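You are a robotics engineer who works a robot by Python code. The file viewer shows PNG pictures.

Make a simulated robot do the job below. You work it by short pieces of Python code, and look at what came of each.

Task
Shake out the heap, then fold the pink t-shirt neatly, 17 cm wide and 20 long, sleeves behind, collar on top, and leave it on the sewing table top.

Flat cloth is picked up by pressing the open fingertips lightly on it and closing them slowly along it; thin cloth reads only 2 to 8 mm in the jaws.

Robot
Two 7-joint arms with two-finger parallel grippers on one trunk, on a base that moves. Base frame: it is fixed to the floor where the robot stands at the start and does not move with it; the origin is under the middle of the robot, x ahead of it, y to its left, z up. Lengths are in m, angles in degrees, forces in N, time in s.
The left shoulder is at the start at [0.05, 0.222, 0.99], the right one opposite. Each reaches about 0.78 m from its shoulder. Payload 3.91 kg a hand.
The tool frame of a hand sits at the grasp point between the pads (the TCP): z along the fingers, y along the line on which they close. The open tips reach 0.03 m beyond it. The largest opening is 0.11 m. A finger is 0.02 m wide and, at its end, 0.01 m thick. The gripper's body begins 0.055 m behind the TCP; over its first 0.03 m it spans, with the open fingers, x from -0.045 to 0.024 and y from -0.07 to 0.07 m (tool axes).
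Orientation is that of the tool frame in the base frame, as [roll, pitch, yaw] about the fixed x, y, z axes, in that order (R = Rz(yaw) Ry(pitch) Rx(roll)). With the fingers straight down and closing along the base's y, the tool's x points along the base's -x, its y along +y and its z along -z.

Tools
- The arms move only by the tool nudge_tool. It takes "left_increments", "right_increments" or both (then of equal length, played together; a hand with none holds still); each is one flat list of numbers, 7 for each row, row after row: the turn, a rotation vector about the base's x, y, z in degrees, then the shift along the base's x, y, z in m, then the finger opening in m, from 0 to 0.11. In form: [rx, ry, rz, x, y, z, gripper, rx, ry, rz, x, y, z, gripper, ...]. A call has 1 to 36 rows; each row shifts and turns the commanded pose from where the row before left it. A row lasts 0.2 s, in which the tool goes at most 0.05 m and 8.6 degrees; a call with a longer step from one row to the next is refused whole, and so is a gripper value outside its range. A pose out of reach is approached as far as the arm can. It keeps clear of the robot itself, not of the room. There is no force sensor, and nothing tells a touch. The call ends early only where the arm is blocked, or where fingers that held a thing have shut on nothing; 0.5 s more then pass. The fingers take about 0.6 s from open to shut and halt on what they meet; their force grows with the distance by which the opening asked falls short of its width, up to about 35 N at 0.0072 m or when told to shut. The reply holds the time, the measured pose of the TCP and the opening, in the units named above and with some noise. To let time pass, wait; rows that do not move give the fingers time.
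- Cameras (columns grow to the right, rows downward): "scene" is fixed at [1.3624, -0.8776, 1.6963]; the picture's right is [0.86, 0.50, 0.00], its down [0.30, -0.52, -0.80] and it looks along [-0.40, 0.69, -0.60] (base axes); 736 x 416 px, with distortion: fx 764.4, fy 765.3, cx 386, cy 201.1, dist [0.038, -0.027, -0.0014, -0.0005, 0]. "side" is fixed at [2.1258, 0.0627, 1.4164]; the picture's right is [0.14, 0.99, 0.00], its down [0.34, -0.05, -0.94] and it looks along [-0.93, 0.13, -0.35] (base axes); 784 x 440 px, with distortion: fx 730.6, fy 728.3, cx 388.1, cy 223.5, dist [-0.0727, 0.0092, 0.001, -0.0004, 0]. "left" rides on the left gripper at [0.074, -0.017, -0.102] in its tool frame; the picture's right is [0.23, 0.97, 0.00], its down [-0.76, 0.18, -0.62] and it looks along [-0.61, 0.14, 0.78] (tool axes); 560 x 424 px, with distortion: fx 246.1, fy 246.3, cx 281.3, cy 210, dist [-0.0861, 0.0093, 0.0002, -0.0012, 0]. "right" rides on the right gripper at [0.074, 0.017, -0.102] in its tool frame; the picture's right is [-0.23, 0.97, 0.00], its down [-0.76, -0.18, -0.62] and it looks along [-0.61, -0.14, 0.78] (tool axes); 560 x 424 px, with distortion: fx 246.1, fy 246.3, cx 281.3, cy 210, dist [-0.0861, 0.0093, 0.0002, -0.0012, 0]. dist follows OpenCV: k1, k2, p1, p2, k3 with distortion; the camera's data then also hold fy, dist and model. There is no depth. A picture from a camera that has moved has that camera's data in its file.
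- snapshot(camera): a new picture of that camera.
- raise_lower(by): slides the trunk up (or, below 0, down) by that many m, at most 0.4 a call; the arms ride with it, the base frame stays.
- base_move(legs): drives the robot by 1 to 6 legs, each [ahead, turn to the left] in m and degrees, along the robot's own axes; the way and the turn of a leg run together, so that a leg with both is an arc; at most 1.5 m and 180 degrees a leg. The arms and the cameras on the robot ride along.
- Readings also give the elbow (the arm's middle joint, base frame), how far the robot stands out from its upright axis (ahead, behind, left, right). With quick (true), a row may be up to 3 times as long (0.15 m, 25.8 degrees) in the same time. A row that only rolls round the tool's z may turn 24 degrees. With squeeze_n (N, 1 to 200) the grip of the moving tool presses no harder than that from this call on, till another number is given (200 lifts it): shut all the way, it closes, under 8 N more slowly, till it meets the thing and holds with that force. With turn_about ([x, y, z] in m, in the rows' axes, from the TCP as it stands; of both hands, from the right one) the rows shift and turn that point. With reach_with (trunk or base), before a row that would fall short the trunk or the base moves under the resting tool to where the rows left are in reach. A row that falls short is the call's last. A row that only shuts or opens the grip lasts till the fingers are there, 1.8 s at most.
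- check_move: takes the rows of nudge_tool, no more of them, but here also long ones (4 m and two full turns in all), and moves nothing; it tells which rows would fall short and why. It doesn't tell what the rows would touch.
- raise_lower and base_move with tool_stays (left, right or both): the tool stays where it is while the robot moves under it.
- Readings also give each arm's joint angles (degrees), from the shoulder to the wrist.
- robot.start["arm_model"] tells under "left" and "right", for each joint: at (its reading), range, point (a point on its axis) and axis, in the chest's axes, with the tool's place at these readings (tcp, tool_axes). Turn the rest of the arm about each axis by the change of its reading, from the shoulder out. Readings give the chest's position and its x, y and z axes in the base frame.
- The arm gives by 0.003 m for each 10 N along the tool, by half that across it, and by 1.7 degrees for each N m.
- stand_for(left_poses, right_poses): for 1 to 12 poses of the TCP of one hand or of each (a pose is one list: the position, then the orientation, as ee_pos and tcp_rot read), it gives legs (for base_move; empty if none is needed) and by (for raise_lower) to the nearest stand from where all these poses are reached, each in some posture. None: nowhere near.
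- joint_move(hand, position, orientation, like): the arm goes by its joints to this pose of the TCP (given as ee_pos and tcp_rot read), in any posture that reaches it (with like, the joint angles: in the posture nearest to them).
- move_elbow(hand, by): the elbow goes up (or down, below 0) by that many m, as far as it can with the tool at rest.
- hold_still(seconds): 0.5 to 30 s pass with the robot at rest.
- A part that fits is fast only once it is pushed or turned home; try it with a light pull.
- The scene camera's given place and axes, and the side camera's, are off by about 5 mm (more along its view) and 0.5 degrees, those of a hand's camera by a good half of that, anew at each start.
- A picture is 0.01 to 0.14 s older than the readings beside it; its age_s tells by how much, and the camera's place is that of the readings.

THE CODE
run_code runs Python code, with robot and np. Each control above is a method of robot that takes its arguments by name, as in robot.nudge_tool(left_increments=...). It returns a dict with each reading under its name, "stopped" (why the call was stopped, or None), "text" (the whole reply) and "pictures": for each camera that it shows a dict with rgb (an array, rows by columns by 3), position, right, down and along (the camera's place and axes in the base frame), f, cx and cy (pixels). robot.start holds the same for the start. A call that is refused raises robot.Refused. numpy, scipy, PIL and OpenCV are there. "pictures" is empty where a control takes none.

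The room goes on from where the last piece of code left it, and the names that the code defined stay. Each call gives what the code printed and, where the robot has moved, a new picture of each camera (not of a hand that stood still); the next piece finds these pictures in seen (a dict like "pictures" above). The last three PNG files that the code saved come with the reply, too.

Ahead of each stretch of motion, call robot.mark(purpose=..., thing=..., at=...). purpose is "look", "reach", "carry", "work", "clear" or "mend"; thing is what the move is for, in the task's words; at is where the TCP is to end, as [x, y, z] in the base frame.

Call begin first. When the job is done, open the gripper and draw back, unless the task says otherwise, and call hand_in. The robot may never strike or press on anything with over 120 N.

Request:
begin()

```text
The code runs in /workdir/runs/start0.
time_s: 0.0
left_ee_pos: [0.3798, 0.3217, 1.0021]
left_tcp_rot: [180.0, 0.0, -179.9]
left_gripper_width: 0.1099
left_joint angles: [-17.1, 127.9, 33.2, 102.2, 127.5, -92.3, 29.8]
left_elbow: [0.122, 0.45, 1.168]
right_ee_pos: [0.456, -0.0644, 1.0789]
right_tcp_rot: [180.0, 0.0, -179.9]
right_gripper_width: 0.1099
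right_joint angles: [140.3, 9.6, -119.9, 64.3, -38.6, 98.3, -135.2]
right_elbow: [0.247, -0.255, 1.212]
trunk travel left (down, up): [-0.232, 0.25]
robot x, y, heading: [-0.0008, -0.0028, -0.1]
stands out: [0.5, 0.29, 0.52, 0.33]
chest position: [-0.0, 0.0, 0.9903]
chest axes: [[1.0, 0.0, 0.0], [0.0, 1.0, 0.0], [0.0, 0.0, 1.0]]
at 0 s; pictures: scene, right, left, side
```

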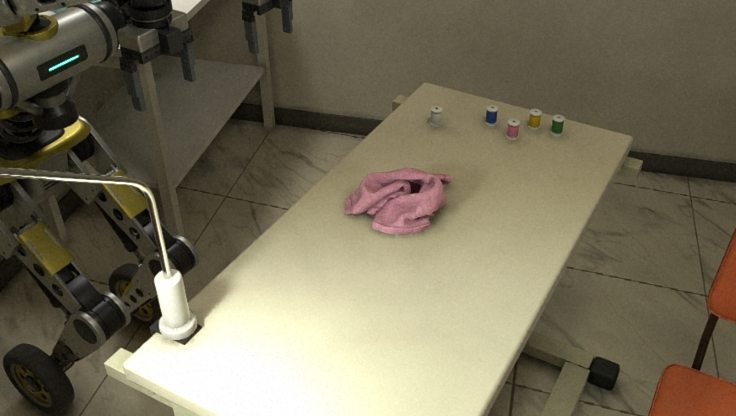

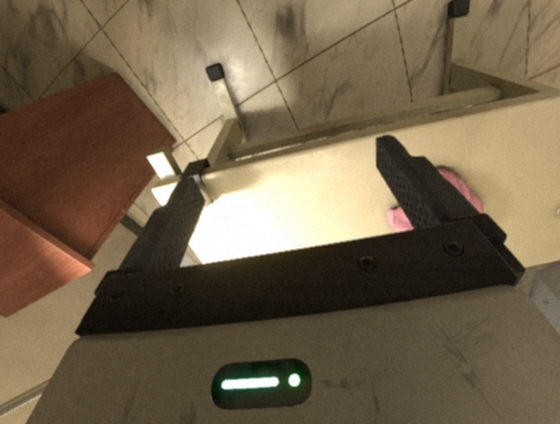

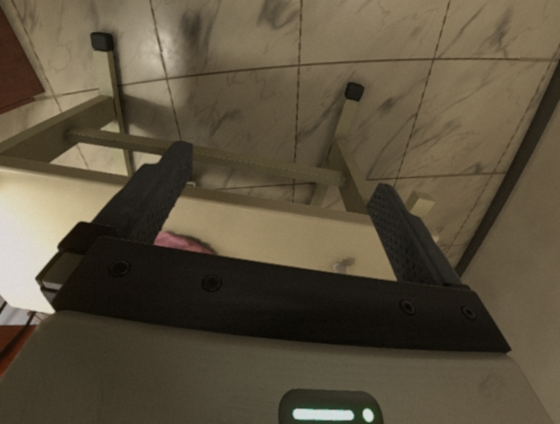

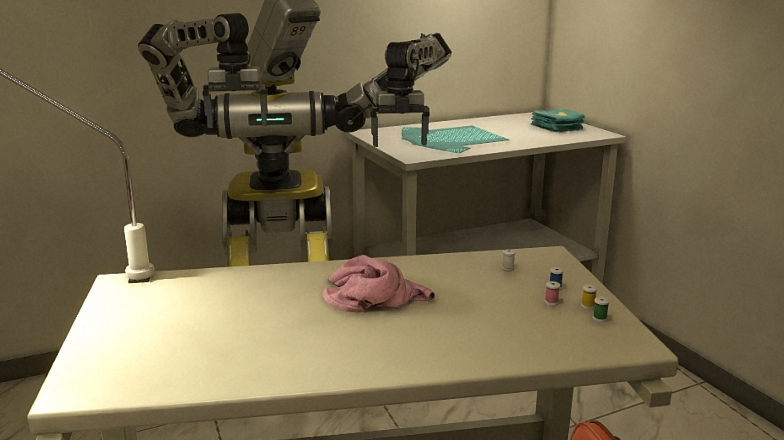

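```python
import numpy as np, cv2, json
from PIL import Image
S=robot.start
print(S.keys())
for k,p in S['pictures'].items():
    print(k,{a:(b if a!='rgb' else b.shape) for a,b in p.items()})
print(S['arm_model'])
print(S['text'])
def big(p,box,name,s=4):
    im=Image.fromarray(p['rgb']).crop(box); im=im.resize((im.width*s,im.height*s),Image.BICUBIC); im.save(name)
big(S['pictures']['scene'],(320,140,480,260),'a.png',6)
big(S['pictures']['side'],(300,235,460,335),'b.png',6)
```

```text
dict_keys(['stopped', 'text', 'time_s', 'left_ee_pos', 'left_tcp_rot', 'left_gripper_width', 'left_joint angles', 'left_elbow', 'right_ee_pos', 'right_tcp_rot', 'right_gripper_width', 'right_joint angles', 'right_elbow', 'trunk travel left (down, up)', 'robot x, y, heading', 'stands out', 'chest position', 'chest axes', 'pictures', 'arm_model'])
scene {'position': array([ 1.3624, -0.8776,  1.6963]), 'right': array([0.8634, 0.5045, 0.    ]), 'down': array([ 0.3016, -0.5162, -0.8016]), 'along': array([-0.4044,  0.6921, -0.5979]), 'f': 764.4, 'cx': 386.0, 'cy': 201.1, 'fy': 765.3, 'dist': array([ 0.038 , -0.027 , -0.0014, -0.0005,  0.    ]), 'model': 'radial', 'age_s': 0.103, 'rgb': (416, 736, 3)}
right {'position': array([ 0.3829, -0.0471,  1.1815]), 'right': array([ 0.227 ,  0.9739, -0.001 ]), 'down': array([ 0.7618, -0.177 ,  0.6231]), 'along': array([ 0.6067, -0.1422, -0.7821]), 'f': 246.1, 'cx': 281.3, 'cy': 210.0, 'fy': 246.3, 'dist': array([-0.0861,  0.0093,  0.0002, -0.0012,  0.    ]), 'model': 'radial', 'age_s': 0.095, 'rgb': (424, 560, 3)}
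left {'position': array([0.3065, 0.3044, 1.1045]), 'right': array([-2.270e-01,  9.739e-01, -3.000e-04]), 'down': array([0.7614, 0.1776, 0.6235]), 'along': array([ 0.6073,  0.1413, -0.7818]), 'f': 246.1, 'cx': 281.3, 'cy': 210.0, 'fy': 246.3, 'dist': array([-0.0861,  0.0093,  0.0002, -0.0012,  0.    ]), 'model': 'radial', 'age_s': 0.087, 'rgb': (424, 560, 3)}
side {'position': array([2.1258, 0.0627, 1.4164]), 'right': array([0.1369, 0.9906, 0.    ]), 'down': array([ 0.3433, -0.0474, -0.938 ]), 'along': array([-0.9292,  0.1284, -0.3466]), 'f': 730.6, 'cx': 388.1, 'cy': 223.5, 'fy': 728.3, 'dist': array([-0.0727,  0.0092,  0.001 , -0.0004,  0.    ]), 'model': 'radial', 'age_s': 0.097, 'rgb': (440, 784, 3)}
{'left': {'at': [-17.11, 127.92, 33.24, 102.17, 127.54, -92.27, 29.79], 'range': [[-66.0, 170.0], [-23.0, 147.0], [-147.0, 147.0], [2.0, 144.0], [-164.0, 164.0], [-115.0, 115.0], [-172.0, 172.0]], 'point': [[0.05, 0.1578, 0.0], [0.05, 0.2222, 0.0], [0.0661, 0.2927, 0.0524], [0.1223, 0.4503, 0.1781], [0.2097, 0.4186, 0.194], [0.3797, 0.3216, 0.2018], [0.3797, 0.3216, 0.1468]], 'axis': [[0.0, -1.0, 0.0], [0.9558, 0.0, -0.2942], [-0.1808, -0.7889, -0.5873], [0.3299, 0.514, -0.7918], [-0.8676, 0.4956, -0.0398], [-0.4959, -0.8684, -0.0008], [-0.0006, -0.0006, 1.0]], 'slides': [False, False, False, False, False, False, False], 'tcp': [0.3798, 0.3217, 0.0118], 'tool_axes': [[-1.0, -0.0011, -0.0006], [-0.0011, 1.0, 0.0006], [0.0006, 0.0006, -1.0]]}, 'right': {'at': [140.35, 9.64, -119.86, 64.32, -38.61, 98.25, -135.21], 'range': [[-66.0, 170.0], [-23.0, 147.0], [-147.0, 147.0], [2.0, 144.0], [-164.0, 164.0], [-115.0, 115.0], [-172.0, 172.0]], 'point': [[0.05, -0.1578, 0.0], [0.05, -0.2222, 0.0], [0.1062, -0.2372, 0.0678], [0.2467, -0.255, 0.2218], [0.3186, -0.201, 0.2505], [0.456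, -0.0643, 0.2785], [0.456, -0.0643, 0.2235]], 'axis': [[0.0, -1.0, 0.0], [0.77, 0.0, -0.6381], [0.6291, -0.1674, 0.7591], [-0.6146, 0.4908, 0.6176], [0.7015, 0.6981, 0.1434], [-0.7054, 0.7088, 0.0001], [-0.0002, -0.0001, -1.0]], 'slides': [False, False, False, False, False, False, False], 'tcp': [0.456, -0.0643, 0.0885], 'tool_axes': [[-1.0, -0.0013, 0.0002], [-0.0013, 1.0, -0.0001], [-0.0002, -0.0001, -1.0]]}}
time_s: 0.0
left_ee_pos: [0.3798, 0.3217, 1.0021]
left_tcp_rot: [180.0, 0.0, -179.9]
left_gripper_width: 0.1099
left_joint angles: [-17.1, 127.9, 33.2, 102.2, 127.5, -92.3, 29.8]
left_elbow: [0.122, 0.45, 1.168]
right_ee_pos: [0.456, -0.0644, 1.0789]
right_tcp_rot: [180.0, 0.0, -179.9]
right_gripper_width: 0.1099
right_joint angles: [140.3, 9.6, -119.9, 64.3, -38.6, 98.3, -135.2]
right_elbow: [0.247, -0.255, 1.212]
trunk travel left (down, up): [-0.232, 0.25]
robot x, y, heading: [-0.0008, -0.0028, -0.1]
stands out: [0.5, 0.29, 0.52, 0.33]
chest position: [-0.0, 0.0, 0.9903]
chest axes: [[1.0, 0.0, 0.0], [0.0, 1.0, 0.0], [0.0, 0.0, 1.0]]
at 0 s; pictures: a.png, b.png
```

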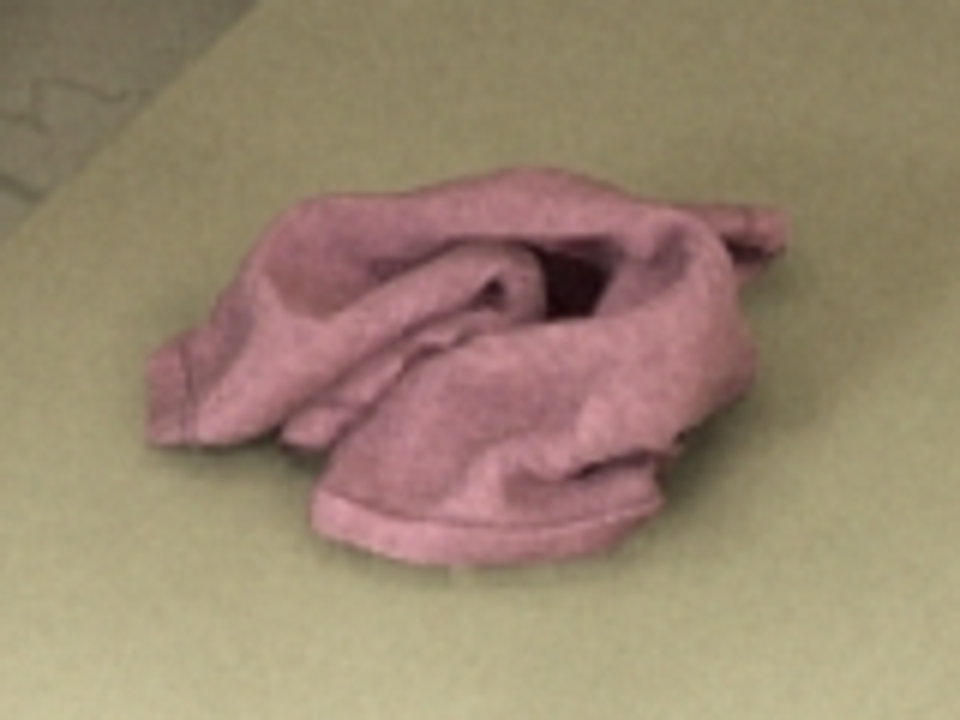

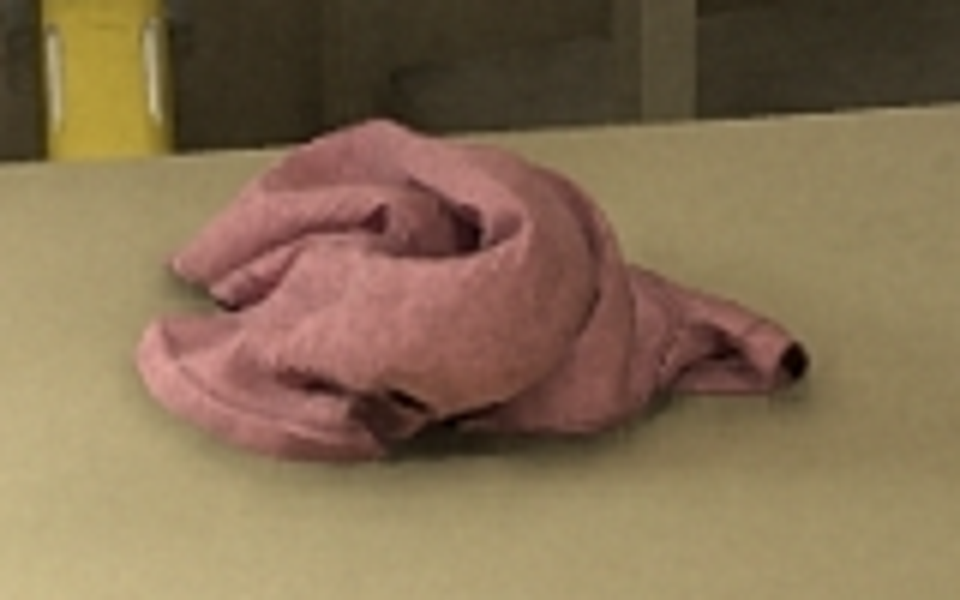

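```python
from scipy.spatial.transform import Rotation as Rot
def KD(p):
    return np.array([[p['f'],0,p['cx']],[0,p.get('fy',p['f']),p['cy']],[0,0,1.]]), np.array(p['dist'],float)
def Rc(p): 
    M=np.array([p['right'],p['down'],p['along']]); u,s,vt=np.linalg.svd(M); return u@vt
def ray(p,uv):
    K,D=KD(p)
    n=cv2.undistortPointsIter(np.array(uv,float).reshape(-1,1,2),K,D,None,None,(cv2.TERM_CRITERIA_COUNT|cv2.TERM_CRITERIA_EPS,50,1e-9)).reshape(-1,2)
    d=np.c_[n,np.ones(len(n))]@Rc(p)
    return d/np.linalg.norm(d,axis=1,keepdims=True)
def onz(p,uv,z):
    d=ray(p,uv); o=np.array(p['position']); t=(z-o[2])/d[:,2]; return (o+d*t[:,None]).squeeze()
def proj(p,X):
    K,D=KD(p); X=np.array(X,float).reshape(-1,3); Xc=(X-p['position'])@Rc(p).T
    return cv2.projectPoints(Xc,np.zeros(3),np.zeros(3),K,D)[0].reshape(-1,2)
def tri(*obs):
    A=np.zeros((3,3));b=np.zeros(3)
    for p,uv in obs:
        d=ray(p,uv)[0];M=np.eye(3)-np.outer(d,d);A+=M;b+=M@p['position']
    X=np.linalg.solve(A,b)
    return X.round(4),[np.round(proj(p,X)[0]-uv,1) for p,uv in obs]
P0=S['pictures']; sc,sd=P0['scene'],P0['side']
for n,a,b in [('near-left',(423,83),(562,246.5)),('far-left',(632,137),(678,359)),('near-right',(123,362),(97,274.5)),('white',(436,108),(508.5,252)),('blue',(491.5,107.5),(556,270)),('pink',(513,121.5),(552.5,284)),('yellow',(535.5,111),(589.5,287.5)),('green',(558,117),(601.5,299)),('sleeve',(451,178),(433,295))]:
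    print(n,tri((sc,a),(sd,b)))
big(sc,(380,60,660,190),'a.png',4)
big(sd,(480,230,700,420),'b.png',5)
big(sc,(80,240,280,416),'c.png',5)
```

```text
near-left (array([0.5451, 0.7126, 0.7466]), [array([-0. ,  0.7]), array([ 0.3, -0.7])])
far-left (array([1.0894, 0.7262, 0.7464]), [array([-0. ,  0.1]), array([ 0. , -0.1])])
near-right (array([ 0.5838, -0.3754,  0.756 ]), [array([0.1, 2. ]), array([ 0.8, -1.2])])
white (array([0.6723, 0.5359, 0.7952]), [array([-0. ,  1.2]), array([ 0.5, -1.1])])
blue (array([0.7827, 0.6064, 0.7944]), [array([-0. ,  0.8]), array([ 0.4, -0.8])])
pink (array([0.8507, 0.5738, 0.7945]), [array([-0. ,  0.4]), array([ 0.2, -0.4])])
yellow (array([0.8785, 0.6413, 0.7957]), [array([-0. ,  0.7]), array([ 0.3, -0.7])])
green (array([0.9327, 0.6432, 0.7956]), [array([-0. ,  0.3]), array([ 0.2, -0.3])])
sleeve (array([0.8123, 0.3365, 0.7675]), [array([0. , 0.3]), array([ 0.2, -0.3])])
at 0 s; pictures: a.png, b.png, c.png
```

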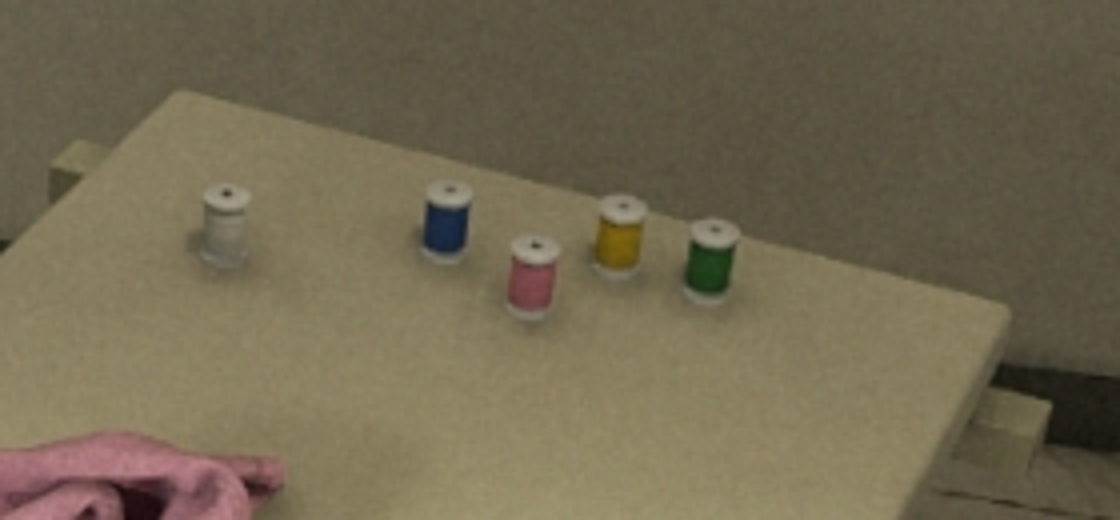

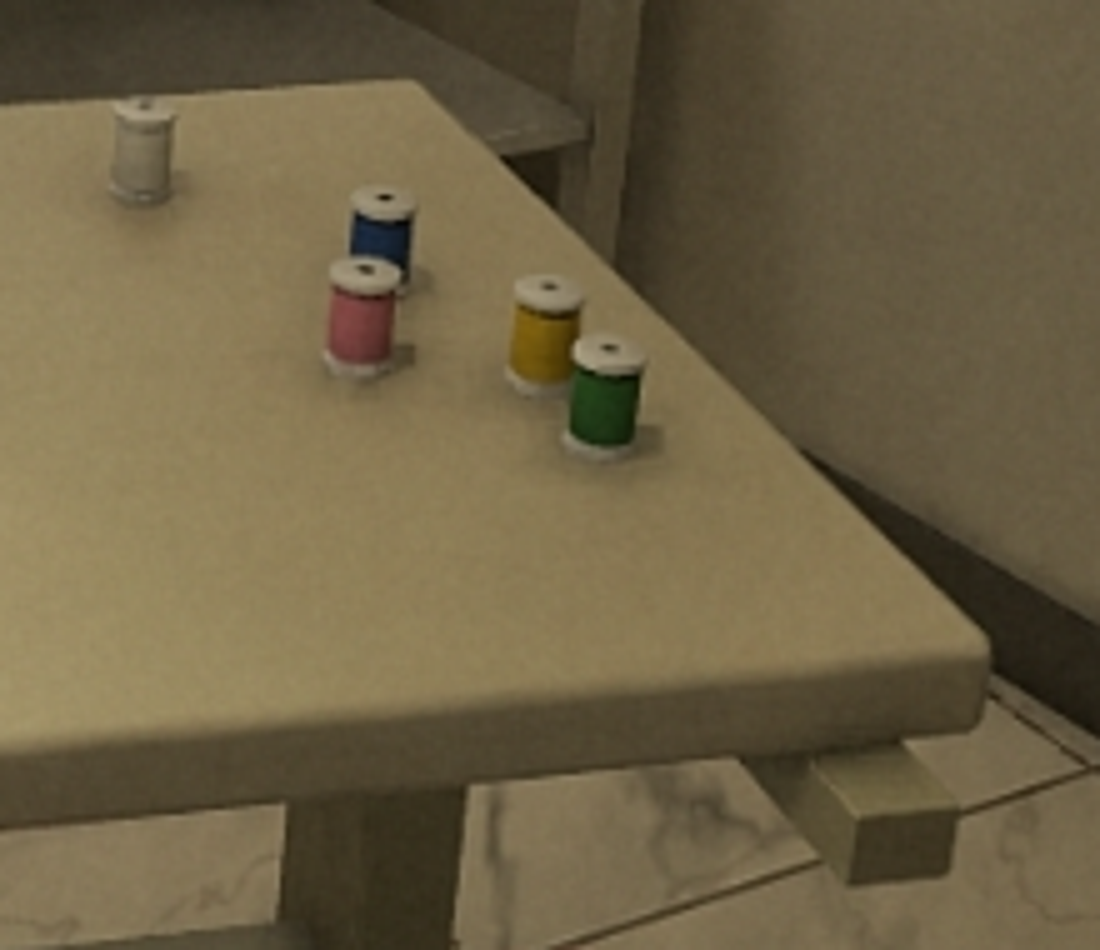

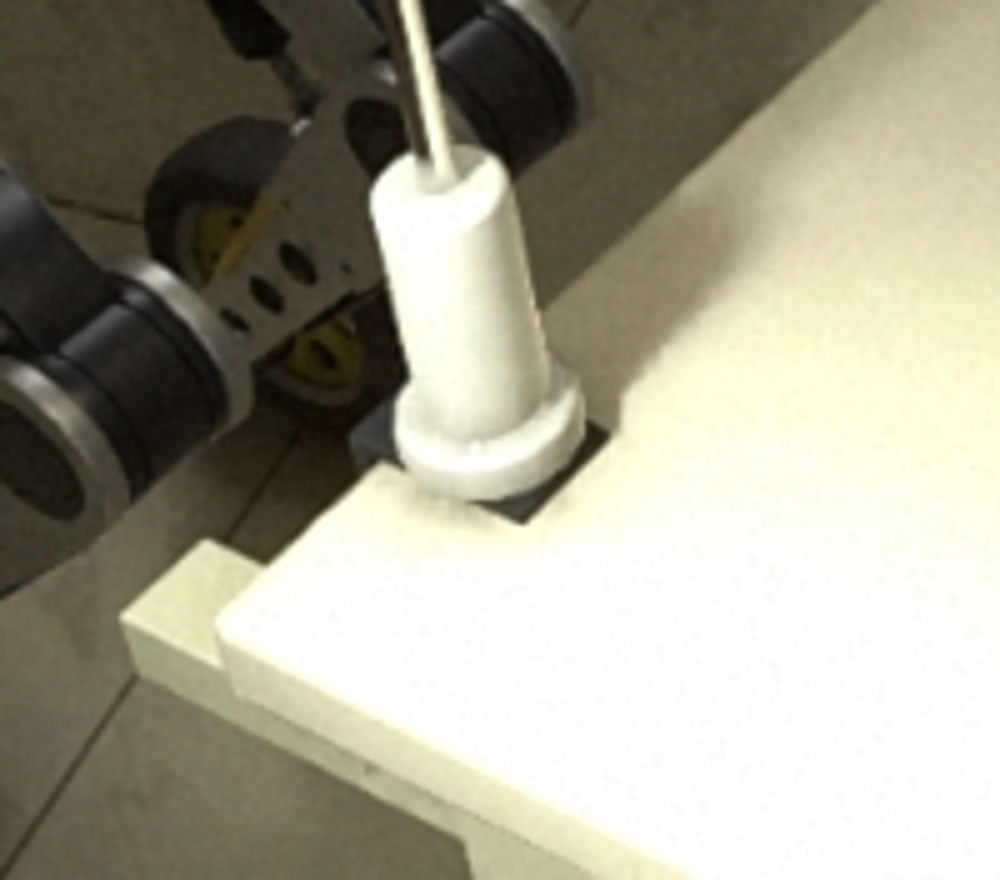

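```python
ZT=0.75
for n,a,b in [('lamp top of base',(168,274),(134,226)),('lampfoot',(178,335),(140,278)),('bend',(143,188),(122,147)),('kneeL',(180,255),(318,270))]:
    print(n,tri((sc,a),(sd,b)))
for z in (0.08,0.1): print(onz(sc,[(40,380),(133,290)],z))
print(onz(sd,(29,417),ZT))
def top(p,z=ZT,xr=(0.5,1.15),yr=(-0.2,0.6),s=1500,grid=True):
    # picture as the robot would see: up=+x, left=+y
    xs=np.arange(xr[1],xr[0],-1/s); ys=np.arange(yr[1],yr[0],-1/s)
    X,Y=np.meshgrid(xs,ys,indexing='ij')
    Pw=np.c_[X.ravel(),Y.ravel(),np.full(X.size,z)]
    Xc=(Pw-p['position'])@Rc(p).T
    K,D=KD(p); x=Xc[:,0]/Xc[:,2]; y=Xc[:,1]/Xc[:,2]; r2=x*x+y*y
    f=1+D[0]*r2+D[1]*r2*r2
    xd=x*f+2*D[2]*x*y+D[3]*(r2+2*x*x); yd=y*f+D[2]*(r2+2*y*y)+2*D[3]*x*y
    u=K[0,0]*xd+K[0,2]; v=K[1,1]*yd+K[1,2]; bad=(Xc[:,2]<0.01)|(r2>4); u[bad]=-10
    im=cv2.remap(p['rgb'],u.reshape(X.shape).astype('f4'),v.reshape(X.shape).astype('f4'),cv2.INTER_CUBIC)
    if grid:
        g=im.copy()
        for gx in np.arange(np.ceil(xr[0]*20)/20,xr[1],0.05):
            r=int(round((xr[1]-gx)*s)); cv2.line(g,(0,r),(im.shape[1],r),(0,255,255),1)
        for gy in np.arange(np.ceil(yr[0]*20)/20,yr[1],0.05):
            c=int(round((yr[1]-gy)*s)); cv2.line(g,(c,0),(c,im.shape[0]),(0,255,255),1)
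        im=cv2.addWeighted(im,0.82,g,0.18,0)
        for gx in np.arange(np.ceil(xr[0]*20)/20,xr[1],0.05):
            cv2.putText(im,'%.2f'%gx,(2,int((xr[1]-gx)*s)-2),0,0.45,(0,0,255),1)
        for gy in np.arange(np.ceil(yr[0]*20)/20,yr[1],0.05):
            cv2.putText(im,'%.2f'%gy,(int((yr[1]-gy)*s)+2,12),0,0.45,(0,0,255),1)
    return im
def save(im,n): Image.fromarray(im).save(n)
save(top(sc,ZT,(0.45,1.2),(-0.45,0.8),900),'a.png'); save(top(sd,ZT,(0.45,1.2),(-0.45,0.8),900),'b.png')
big(sc,(0,0,300,416),'c.png',3)
```

```text
lamp top of base (array([ 0.612 , -0.2749,  0.8774]), [array([0.1, 2.4]), array([ 0.9, -1.6])])
lampfoot (array([ 0.6099, -0.2799,  0.7499]), [array([-0. , -0.6]), array([-0.2,  0.4])])
bend (array([ 0.6091, -0.2811,  1.0496]), [array([0. , 1.4]), array([ 0.4, -0.8])])
kneeL (array([0.2241, 0.0993, 0.5356]), [array([  0.8, -19.3]), array([-8.7, 13.6])])
[[-0.12596617 -0.1651227   0.08      ]
 [-0.1678964   0.21297417  0.08      ]]
[[-0.10754921 -0.17393885  0.1       ]
 [-0.1489606   0.19947947  0.1       ]]
[ 1.12259417 -0.36089407  0.75      ]
at 0 s; pictures: a.png, b.png, c.png
```

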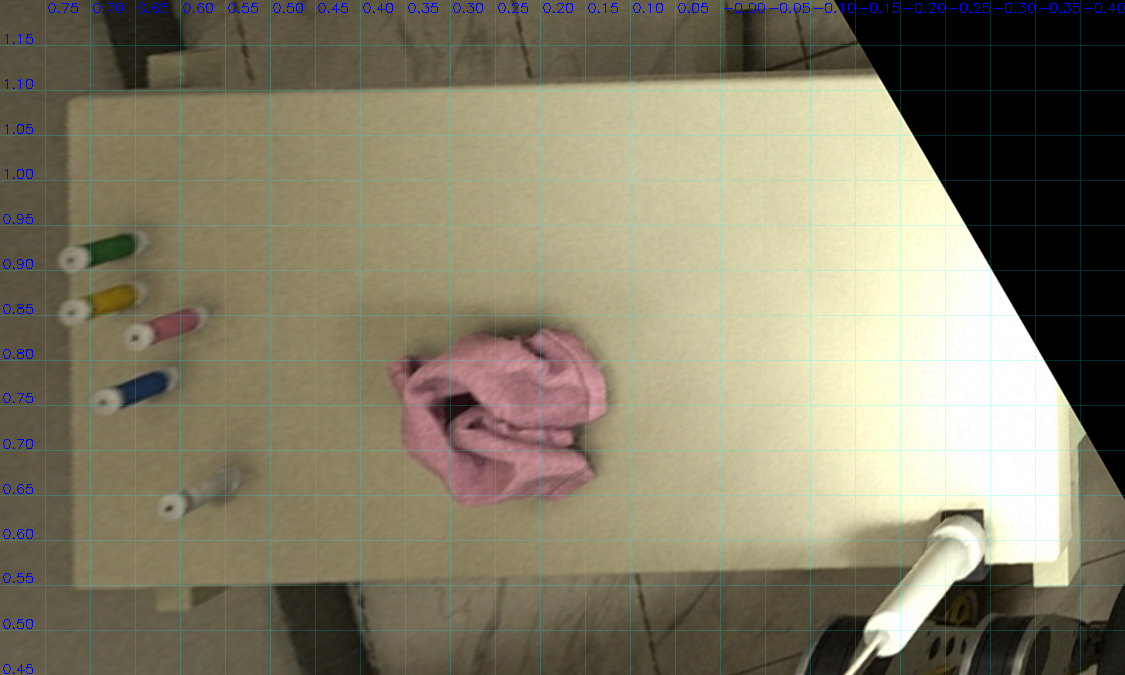

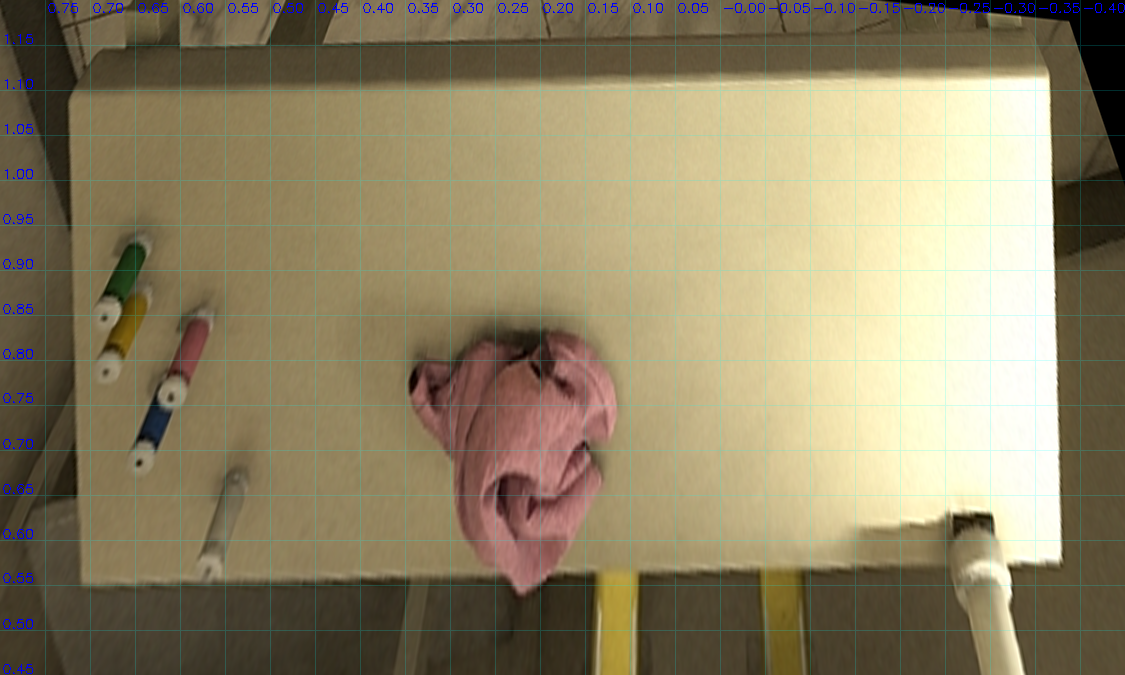

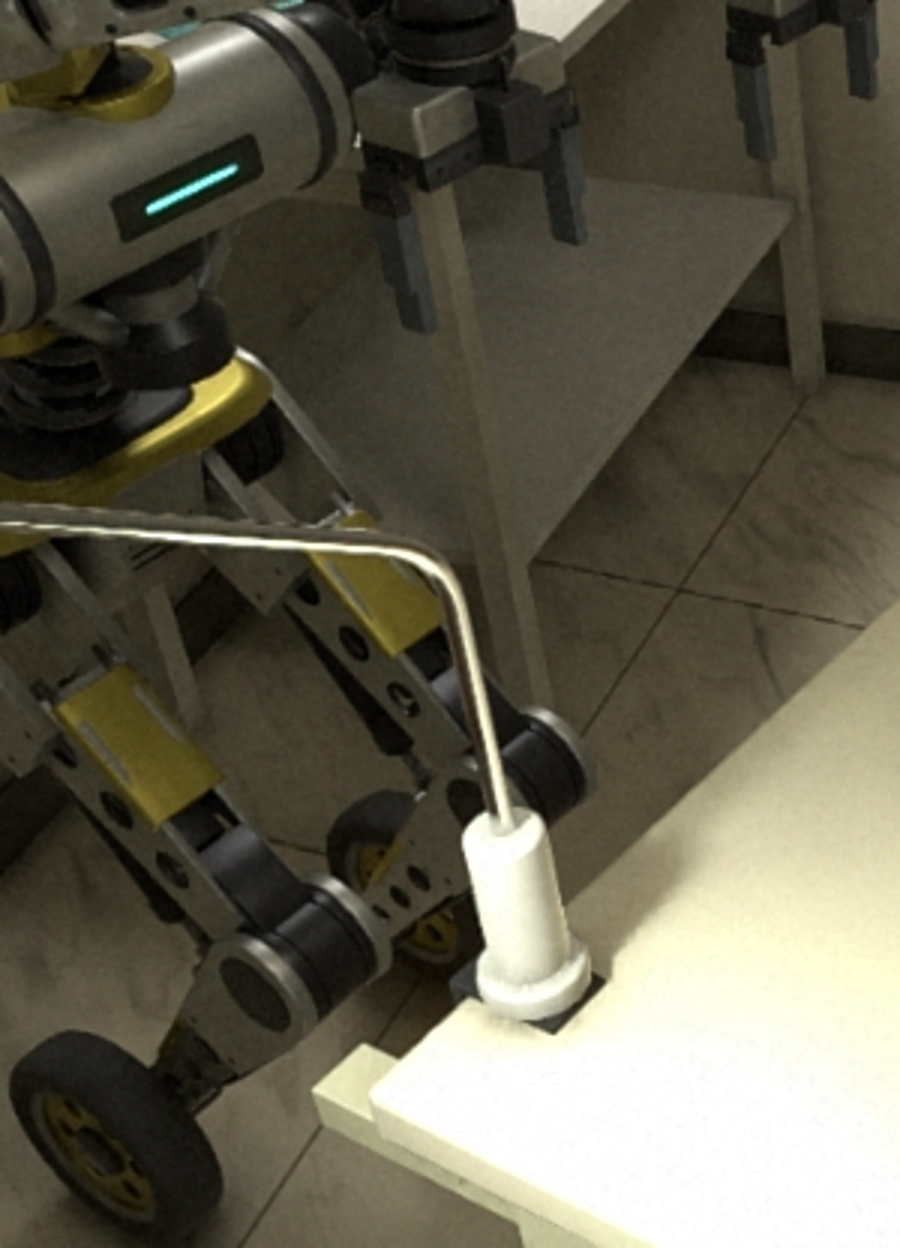

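```python
robot.mark(purpose="reach",thing="pink t-shirt heap",at=[0.76,0.11,1.08])
th=np.radians(55); R_=0.31/(2*np.sin(th)); L=R_*th
r=robot.base_move(legs=[[L,55],[L,-53.5]])
print(r['text'])
```

```text
time_s: 5.4
left_ee_pos: [0.6851, 0.4902, 1.0015]
left_tcp_rot: [-180.0, 0.0, -179.4]
left_gripper_width: 0.1099
left_joint angles: [-17.1, 127.8, 33.1, 102.3, 127.5, -92.3, 29.8]
left_elbow: [0.426, 0.616, 1.168]
right_ee_pos: [0.7652, 0.1048, 1.0787]
right_tcp_rot: [180.0, 0.0, -179.3]
right_gripper_width: 0.1099
right_joint angles: [140.3, 9.7, -119.7, 64.4, -38.7, 98.3, -135.1]
right_elbow: [0.559, -0.089, 1.212]
trunk travel left (down, up): [-0.232, 0.25]
robot x, y, heading: [0.3068, 0.1671, 0.3]
stands out: [0.5, 0.29, 0.52, 0.33]
chest position: [0.3089, 0.1642, 0.9903]
chest axes: [[0.9999, 0.0101, 0.0001], [-0.0101, 0.9999, -0.0001], [-0.0001, 0.0001, 1.0]]
at 5 s; pictures: scene, right, left, side
```

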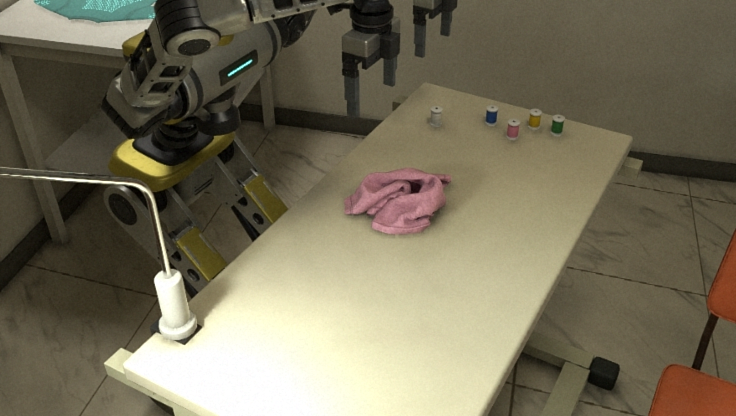

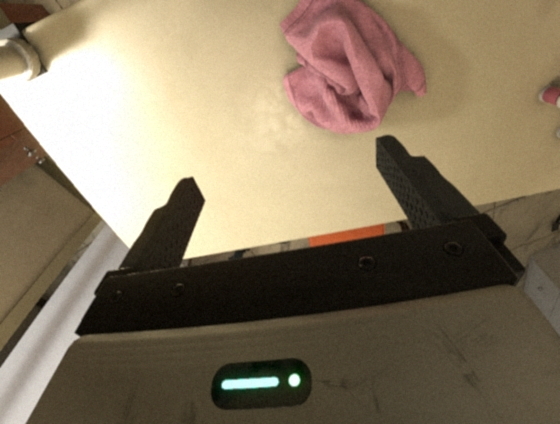

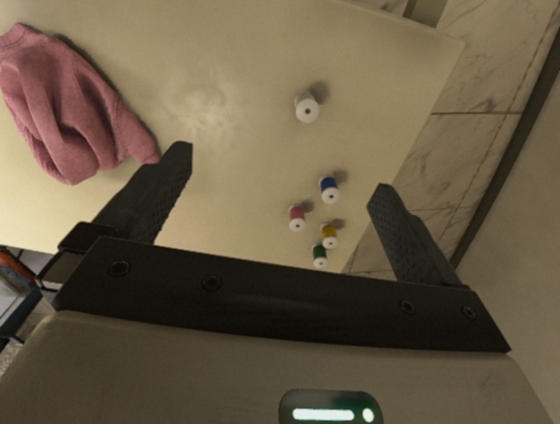

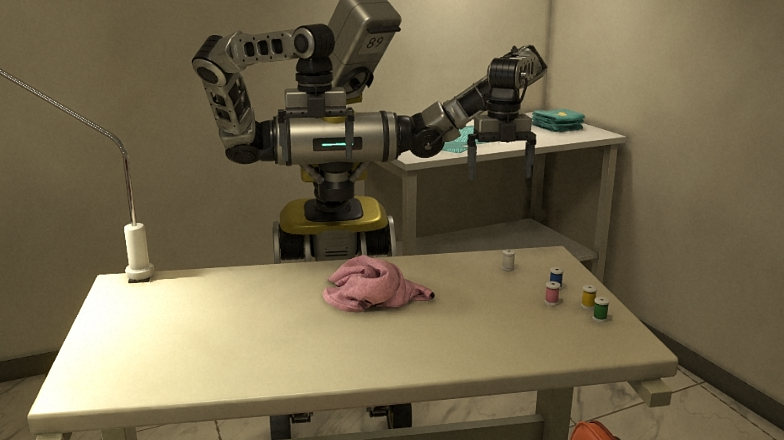

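```python
def avg(cam,n=6):
    ps=[]
    for i in range(n):
        r=robot.snapshot(camera=cam); ps.append(r['pictures'][cam])
    p=dict(ps[-1]); p['rgb']=np.clip(np.mean([q['rgb'].astype(float) for q in ps],0),0,255).round().astype('u1')
    for k in ('position','right','down','along'): p[k]=np.mean([q[k] for q in ps],0)
    global last; last=r
    return p
def enh(im,gain=1.0):
    lab=cv2.cvtColor(im,cv2.COLOR_RGB2LAB); cl=cv2.createCLAHE(2.0*gain,(4,4)); lab[...,0]=cl.apply(lab[...,0]); return cv2.cvtColor(lab,cv2.COLOR_LAB2RGB)
def crop(p,box,s=4,e=True,ticks=20):
    im=np.array(Image.fromarray(p['rgb']).crop(box).resize(((box[2]-box[0])*s,(box[3]-box[1])*s),Image.LANCZOS))
    if e: im=enh(im)
    for u in range((box[0]//ticks+1)*ticks,box[2],ticks):
        c=int((u-box[0]+.5)*s); cv2.line(im,(c,0),(c,8),(0,255,255),1); cv2.putText(im,str(u),(c-12,20),0,0.4,(0,255,255),1)
    for v in range((box[1]//ticks+1)*ticks,box[3],ticks):
        c=int((v-box[1]+.5)*s); cv2.line(im,(0,c),(8,c),(0,255,255),1); cv2.putText(im,str(v),(10,c+4),0,0.4,(0,255,255),1)
    return im
A={c:avg(c) for c in ('scene','side','left','right')}
print(last['time_s'])
save(crop(A['right'],(260,0,450,150),6),'a.png'); save(crop(A['left'],(0,10,190,200),5),'b.png')
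save(np.vstack([crop(A['scene'],(320,155,470,245),7),crop(A['side'],(300,245,450,320),7)]),'c.png')
```

```text
Traceback (most recent call last):
  File "code5", line 21, in <module>
    print(last['time_s'])
          ~~~~^^^^^^^^^^
KeyError: 'time_s'
at 5 s; pictures: none, as the robot has not moved
```

```python
print(last.keys(), last['text'])
save(crop(A['right'],(260,0,450,150),6),'a.png'); save(crop(A['left'],(0,10,190,200),5),'b.png')
save(np.vstack([crop(A['scene'],(320,155,470,245),7),crop(A['side'],(300,245,450,320),7)]),'c.png')
```

```text
dict_keys(['stopped', 'text', 'taken', 'pictures']) taken
at 5 s; pictures: a.png, b.png, c.png
```

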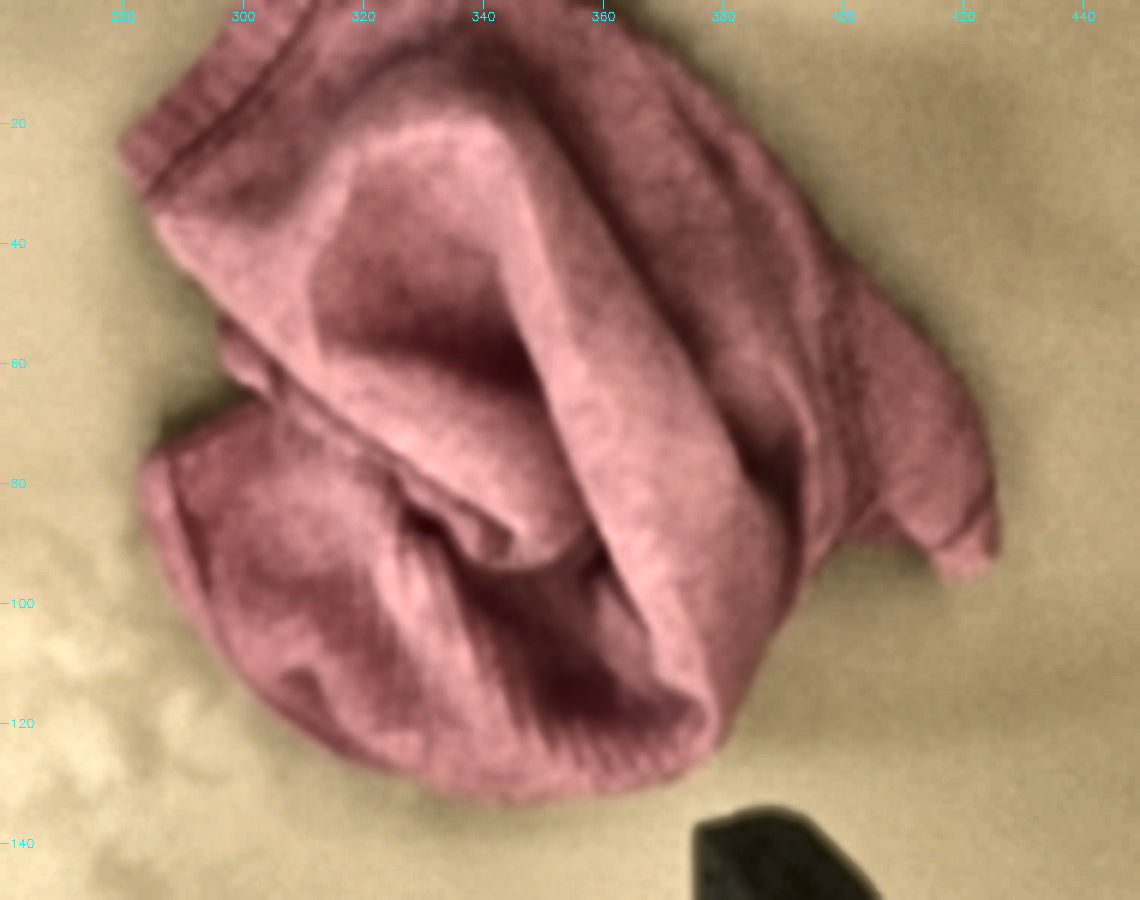

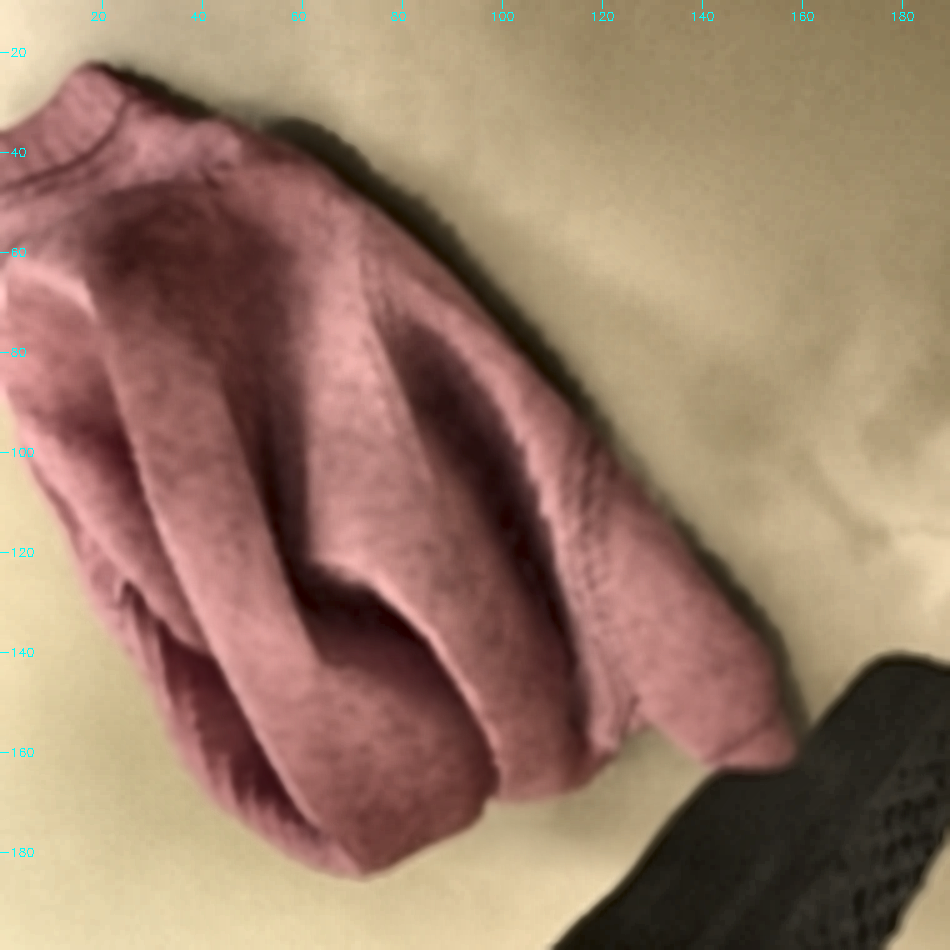

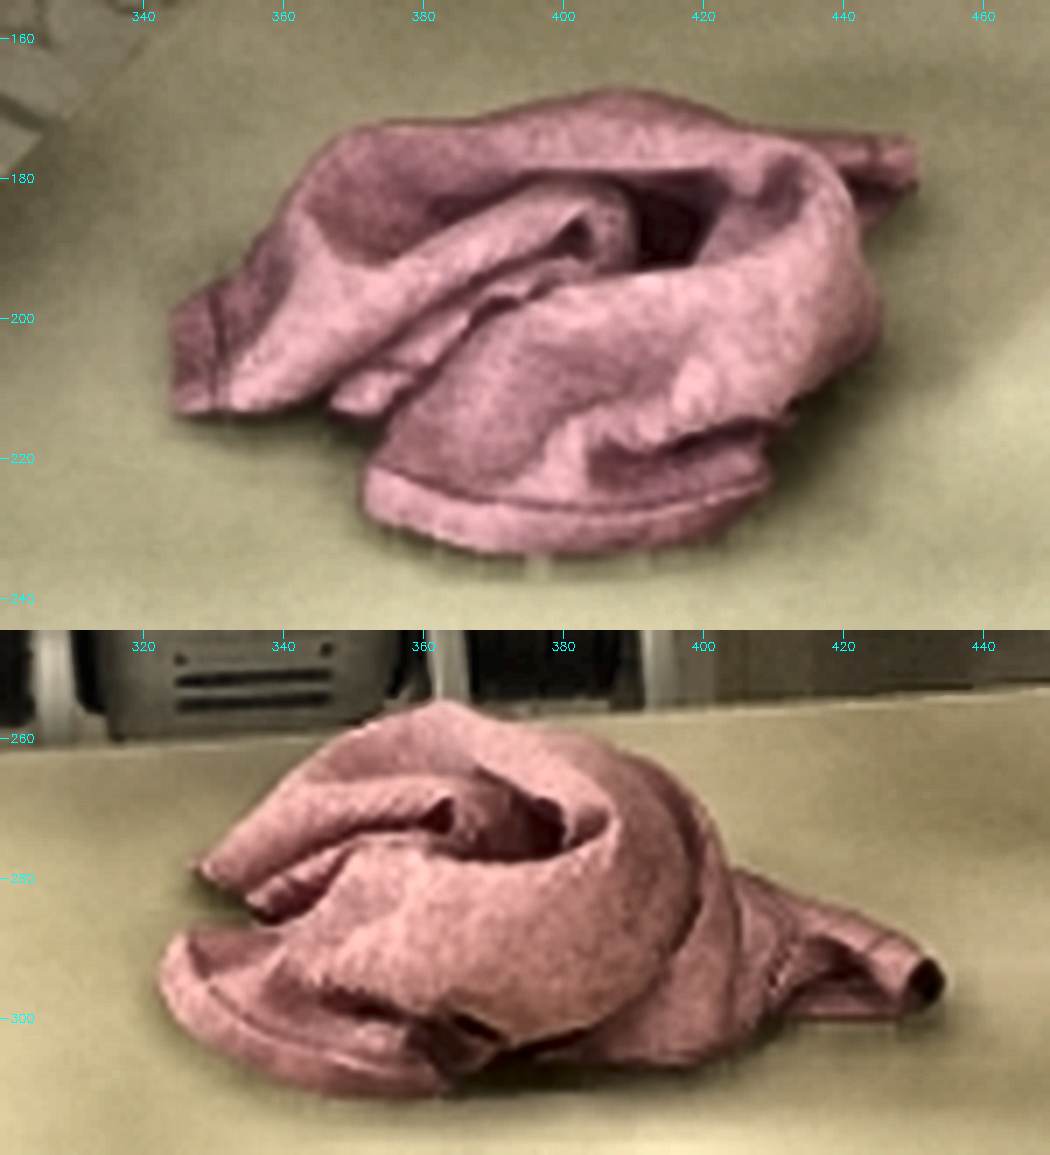

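```python
a,b,l,rr=A['scene'],A['side'],A['left'],A['right']
print('C2',tri((rr,(280,24)),(a,(344.5,213)),(b,(327.5,279))))
print('C2 seam',tri((rr,(284,32)),(a,(350.5,213))))
print('curl',tri((rr,(343,89)),(a,(402,188)),(b,(363,271))))
print('tip',tri((rr,(425,92)),(l,(159,160)),(a,(450,175)),(b,(433,292))))
print('sh1',tri((rr,(399,45)),(l,(119,100))))
print('peak',tri((rr,(342,20)),(l,(17,68)),(a,(370,173)),(b,(362,255))))
print('tucked',tri((rr,(298,60)),(a,(370,212)),(b,(337,283))))
print('hem c',tri((rr,(284,77)),(a,(372,224)),(b,(324,290))))
print('C1',onz(l,(17,23),0.757),onz(l,(26,29),0.757))
for n,uv,s1,s2 in [('white',(307,111),(436.5,108.3),(508.7,251.0)),('blue',(330.5,196.5),(492.5,107.5),(557,269.7)),('pink',(297.5,225),(513.7,121.3),(553.2,284.1)),('yellow',(332,243.5),(535.7,111.8),(589.8,287.3)),('green',(320,262),(558.7,117.4),(602,299.6))]:
    print(n,tri((l,uv),(a,s1),(b,s2)))
save(crop(l,(270,80,370,280),5,False),'a.png')
save(top(rr,0.765,(0.6,0.9),(0.05,0.4),3000),'b.png')
save(top(l,0.765,(0.6,0.9),(0.05,0.4),3000),'c.png')
```

```text
C2 (array([0.6876, 0.124 , 0.7629]), [array([ 2.7, -4. ]), array([2.7, 2. ]), array([-2.7, -1.6])])
C2 seam (array([0.7002, 0.1213, 0.7747]), [array([-1.2, -1.3]), array([ 1.2, -0.1])])
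curl (array([0.7801, 0.192 , 0.8173]), [array([ 2.5, -3.6]), array([2.8, 1.3]), array([-2.7, -1.2])])
tip (array([0.8177, 0.3309, 0.7768]), [array([ 4.2, -4. ]), array([-1.9,  0.7]), array([2.4, 1.8]), array([-1.9, -0.2])])
sh1 (array([0.7448, 0.2815, 0.7706]), [array([-1.1, -3.6]), array([0.9, 4. ])])
peak (array([0.7022, 0.1977, 0.8215]), [array([ 3.4, -1. ]), array([ 1.5, -2.4]), array([2.3, 1.7]), array([-2.8, -1.9])])
tucked (array([0.7372, 0.1403, 0.7747]), [array([ 3.2, -3.7]), array([2.7, 1.6]), array([-3.2, -1.4])])
hem c (array([0.7568, 0.114 , 0.7702]), [array([ 2.1, -2.9]), array([2.3, 1.8]), array([-2.3, -1.7])])
C1 [0.67048206 0.15006409 0.757     ] [0.67557455 0.16028464 0.757     ]
white (array([0.6862, 0.5253, 0.8042]), [array([ 3. , -2.8]), array([2.8, 1. ]), array([-2.3, -1.3])])
blue (array([0.7969, 0.5962, 0.8037]), [array([ 2.4, -2.4]), array([3.1, 0.7]), array([-2.5, -1.6])])
pink (array([0.8632, 0.5639, 0.8037]), [array([ 2.1, -2.3]), array([3.2, 0.5]), array([-2.7, -1.8])])
yellow (array([0.8894, 0.6319, 0.8037]), [array([ 0.7, -2.9]), array([ 3.2, -0.2]), array([-1.9, -1.5])])
green (array([0.9444, 0.6319, 0.8034]), [array([ 2. , -1.5]), array([3. , 0.4]), array([-3. , -1.5])])
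at 5 s; pictures: a.png, b.png, c.png
```

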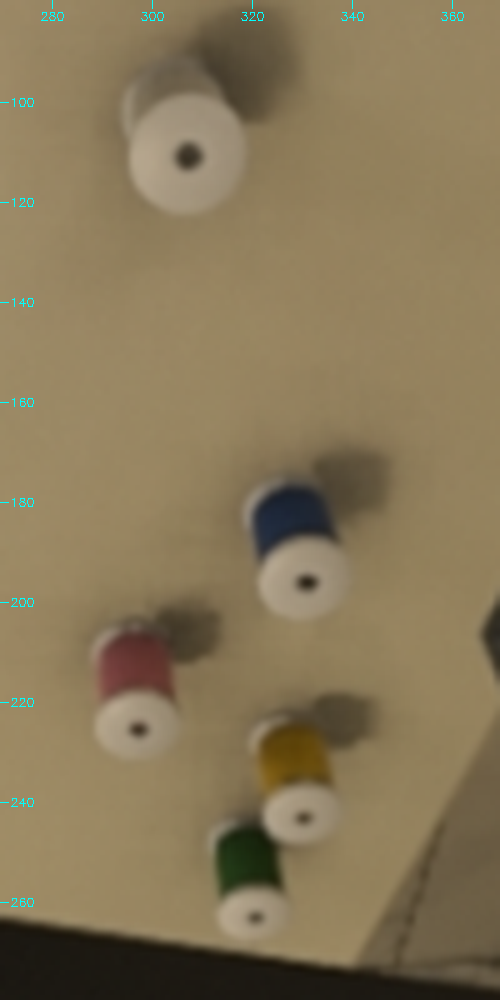

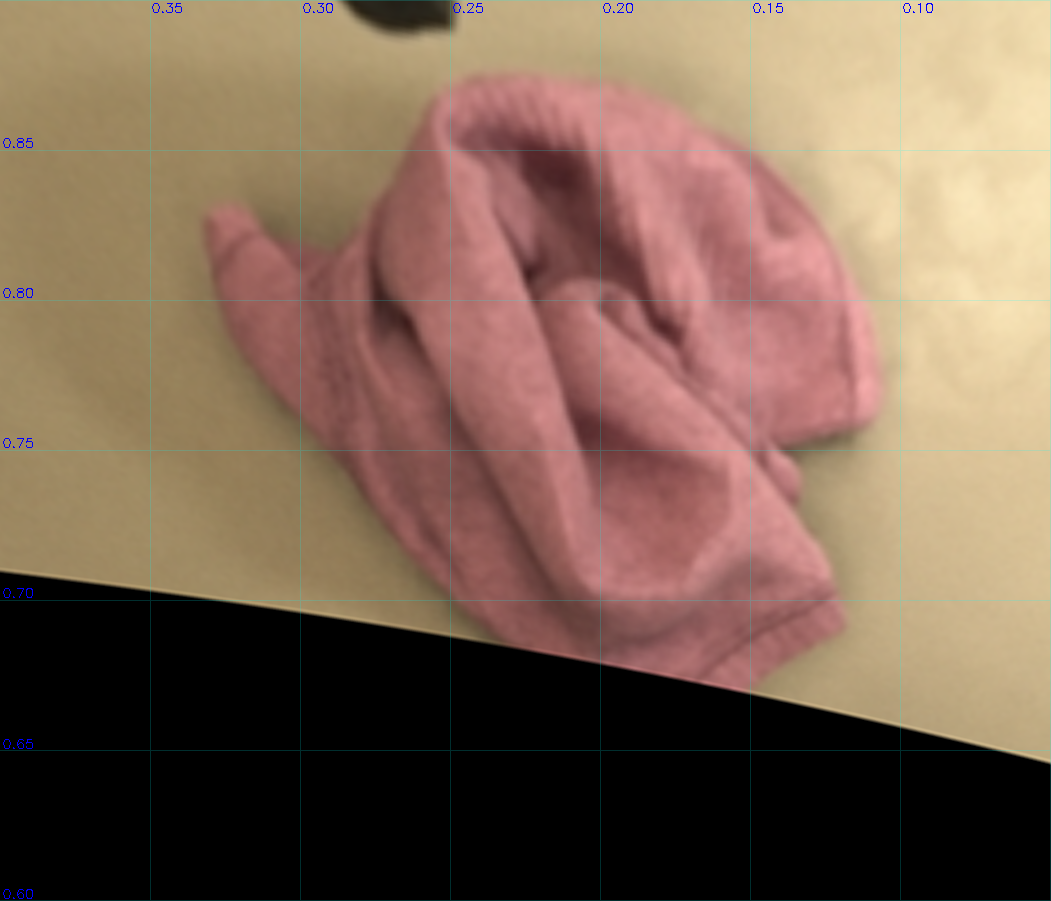

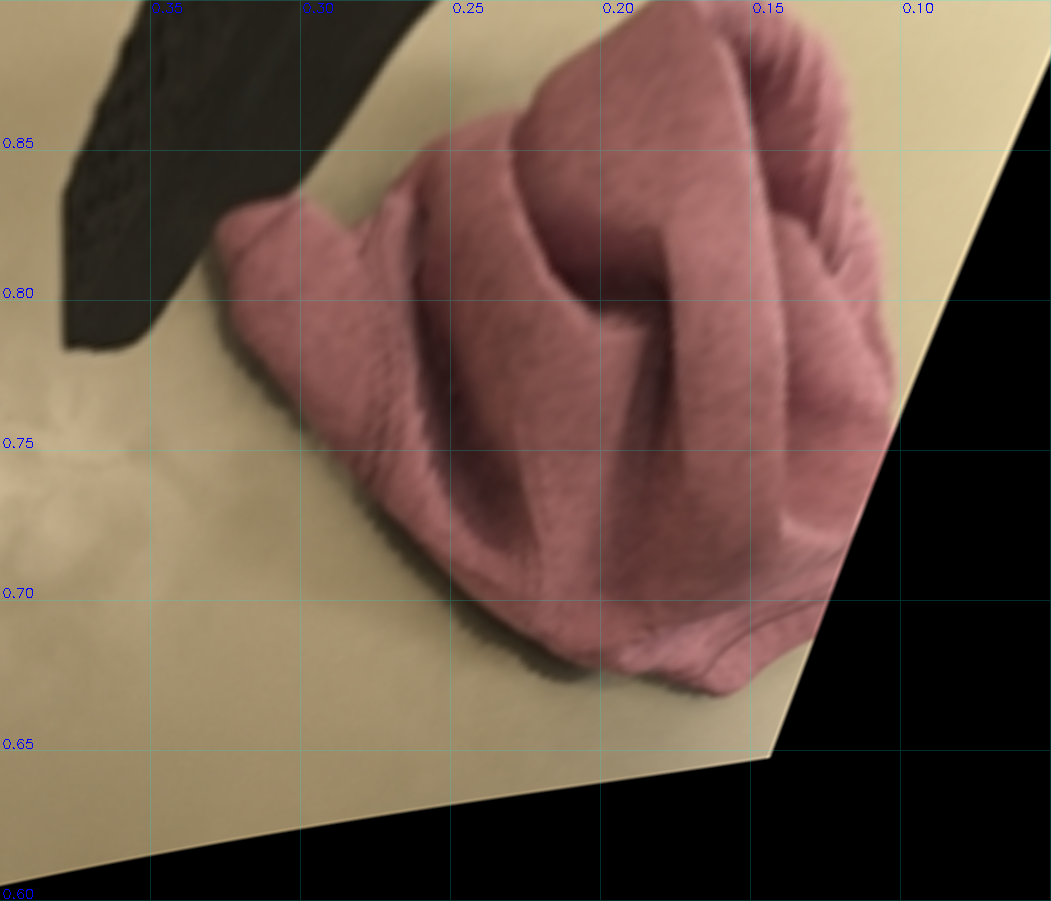

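```python
def Rtool(rpy): return Rot.from_euler('xyz',rpy,degrees=True).as_matrix()
def fingers(rd,h):
    p=np.array(rd[h+'_ee_pos']);R=Rtool(rd[h+'_tcp_rot']);w=rd[h+'_gripper_width']/2
    out=[]
    for s in (-1,1):
        out.append(np.array([p+R@np.array([x,s*(w+y),0.03]) for x,y in ((-.01,0),(.01,0),(.01,.01),(-.01,.01))]))
    return out
r1=r
def ov(p,rd,box,s=8):
    im=crop(p,box,s,True,10)
    for h in ('left','right'):
        for f in fingers(rd,h):
            uv=(proj(p,f)-box[:2]+.5)*s
            cv2.polylines(im,[uv.round().astype('i4')],True,(255,0,0),1)
    return im
save(ov(A['scene'],r1,(330,10,470,130)),'a.png')
save(np.vstack([ov(A['side'],r1,(450,120,550,195),9),ov(A['side'],r1,(270,100,370,175),9)]),'b.png')
save(np.vstack([ov(sc,S,(110,30,220,125),7),ov(sc,S,(215,0,325,70),7)]),'c.png')
for h in ('left','right'):
    print([proj(A[h],f).round(1).tolist() for f in fingers(r1,h)])
```

```text
[[[190.8, 167.7], [191.2, 137.3], [173.5, 133.8], [174.4, 164.6]], [[357.8, 200.6], [370.7, 175.5], [384.8, 178.8], [371.1, 203.3]]]
[[[205.3, 200.4], [192.3, 175.4], [178.1, 178.6], [191.9, 203.1]], [[372.1, 167.5], [371.6, 137.1], [389.2, 133.6], [388.4, 164.4]]]
at 5 s; pictures: a.png, b.png, c.png
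```

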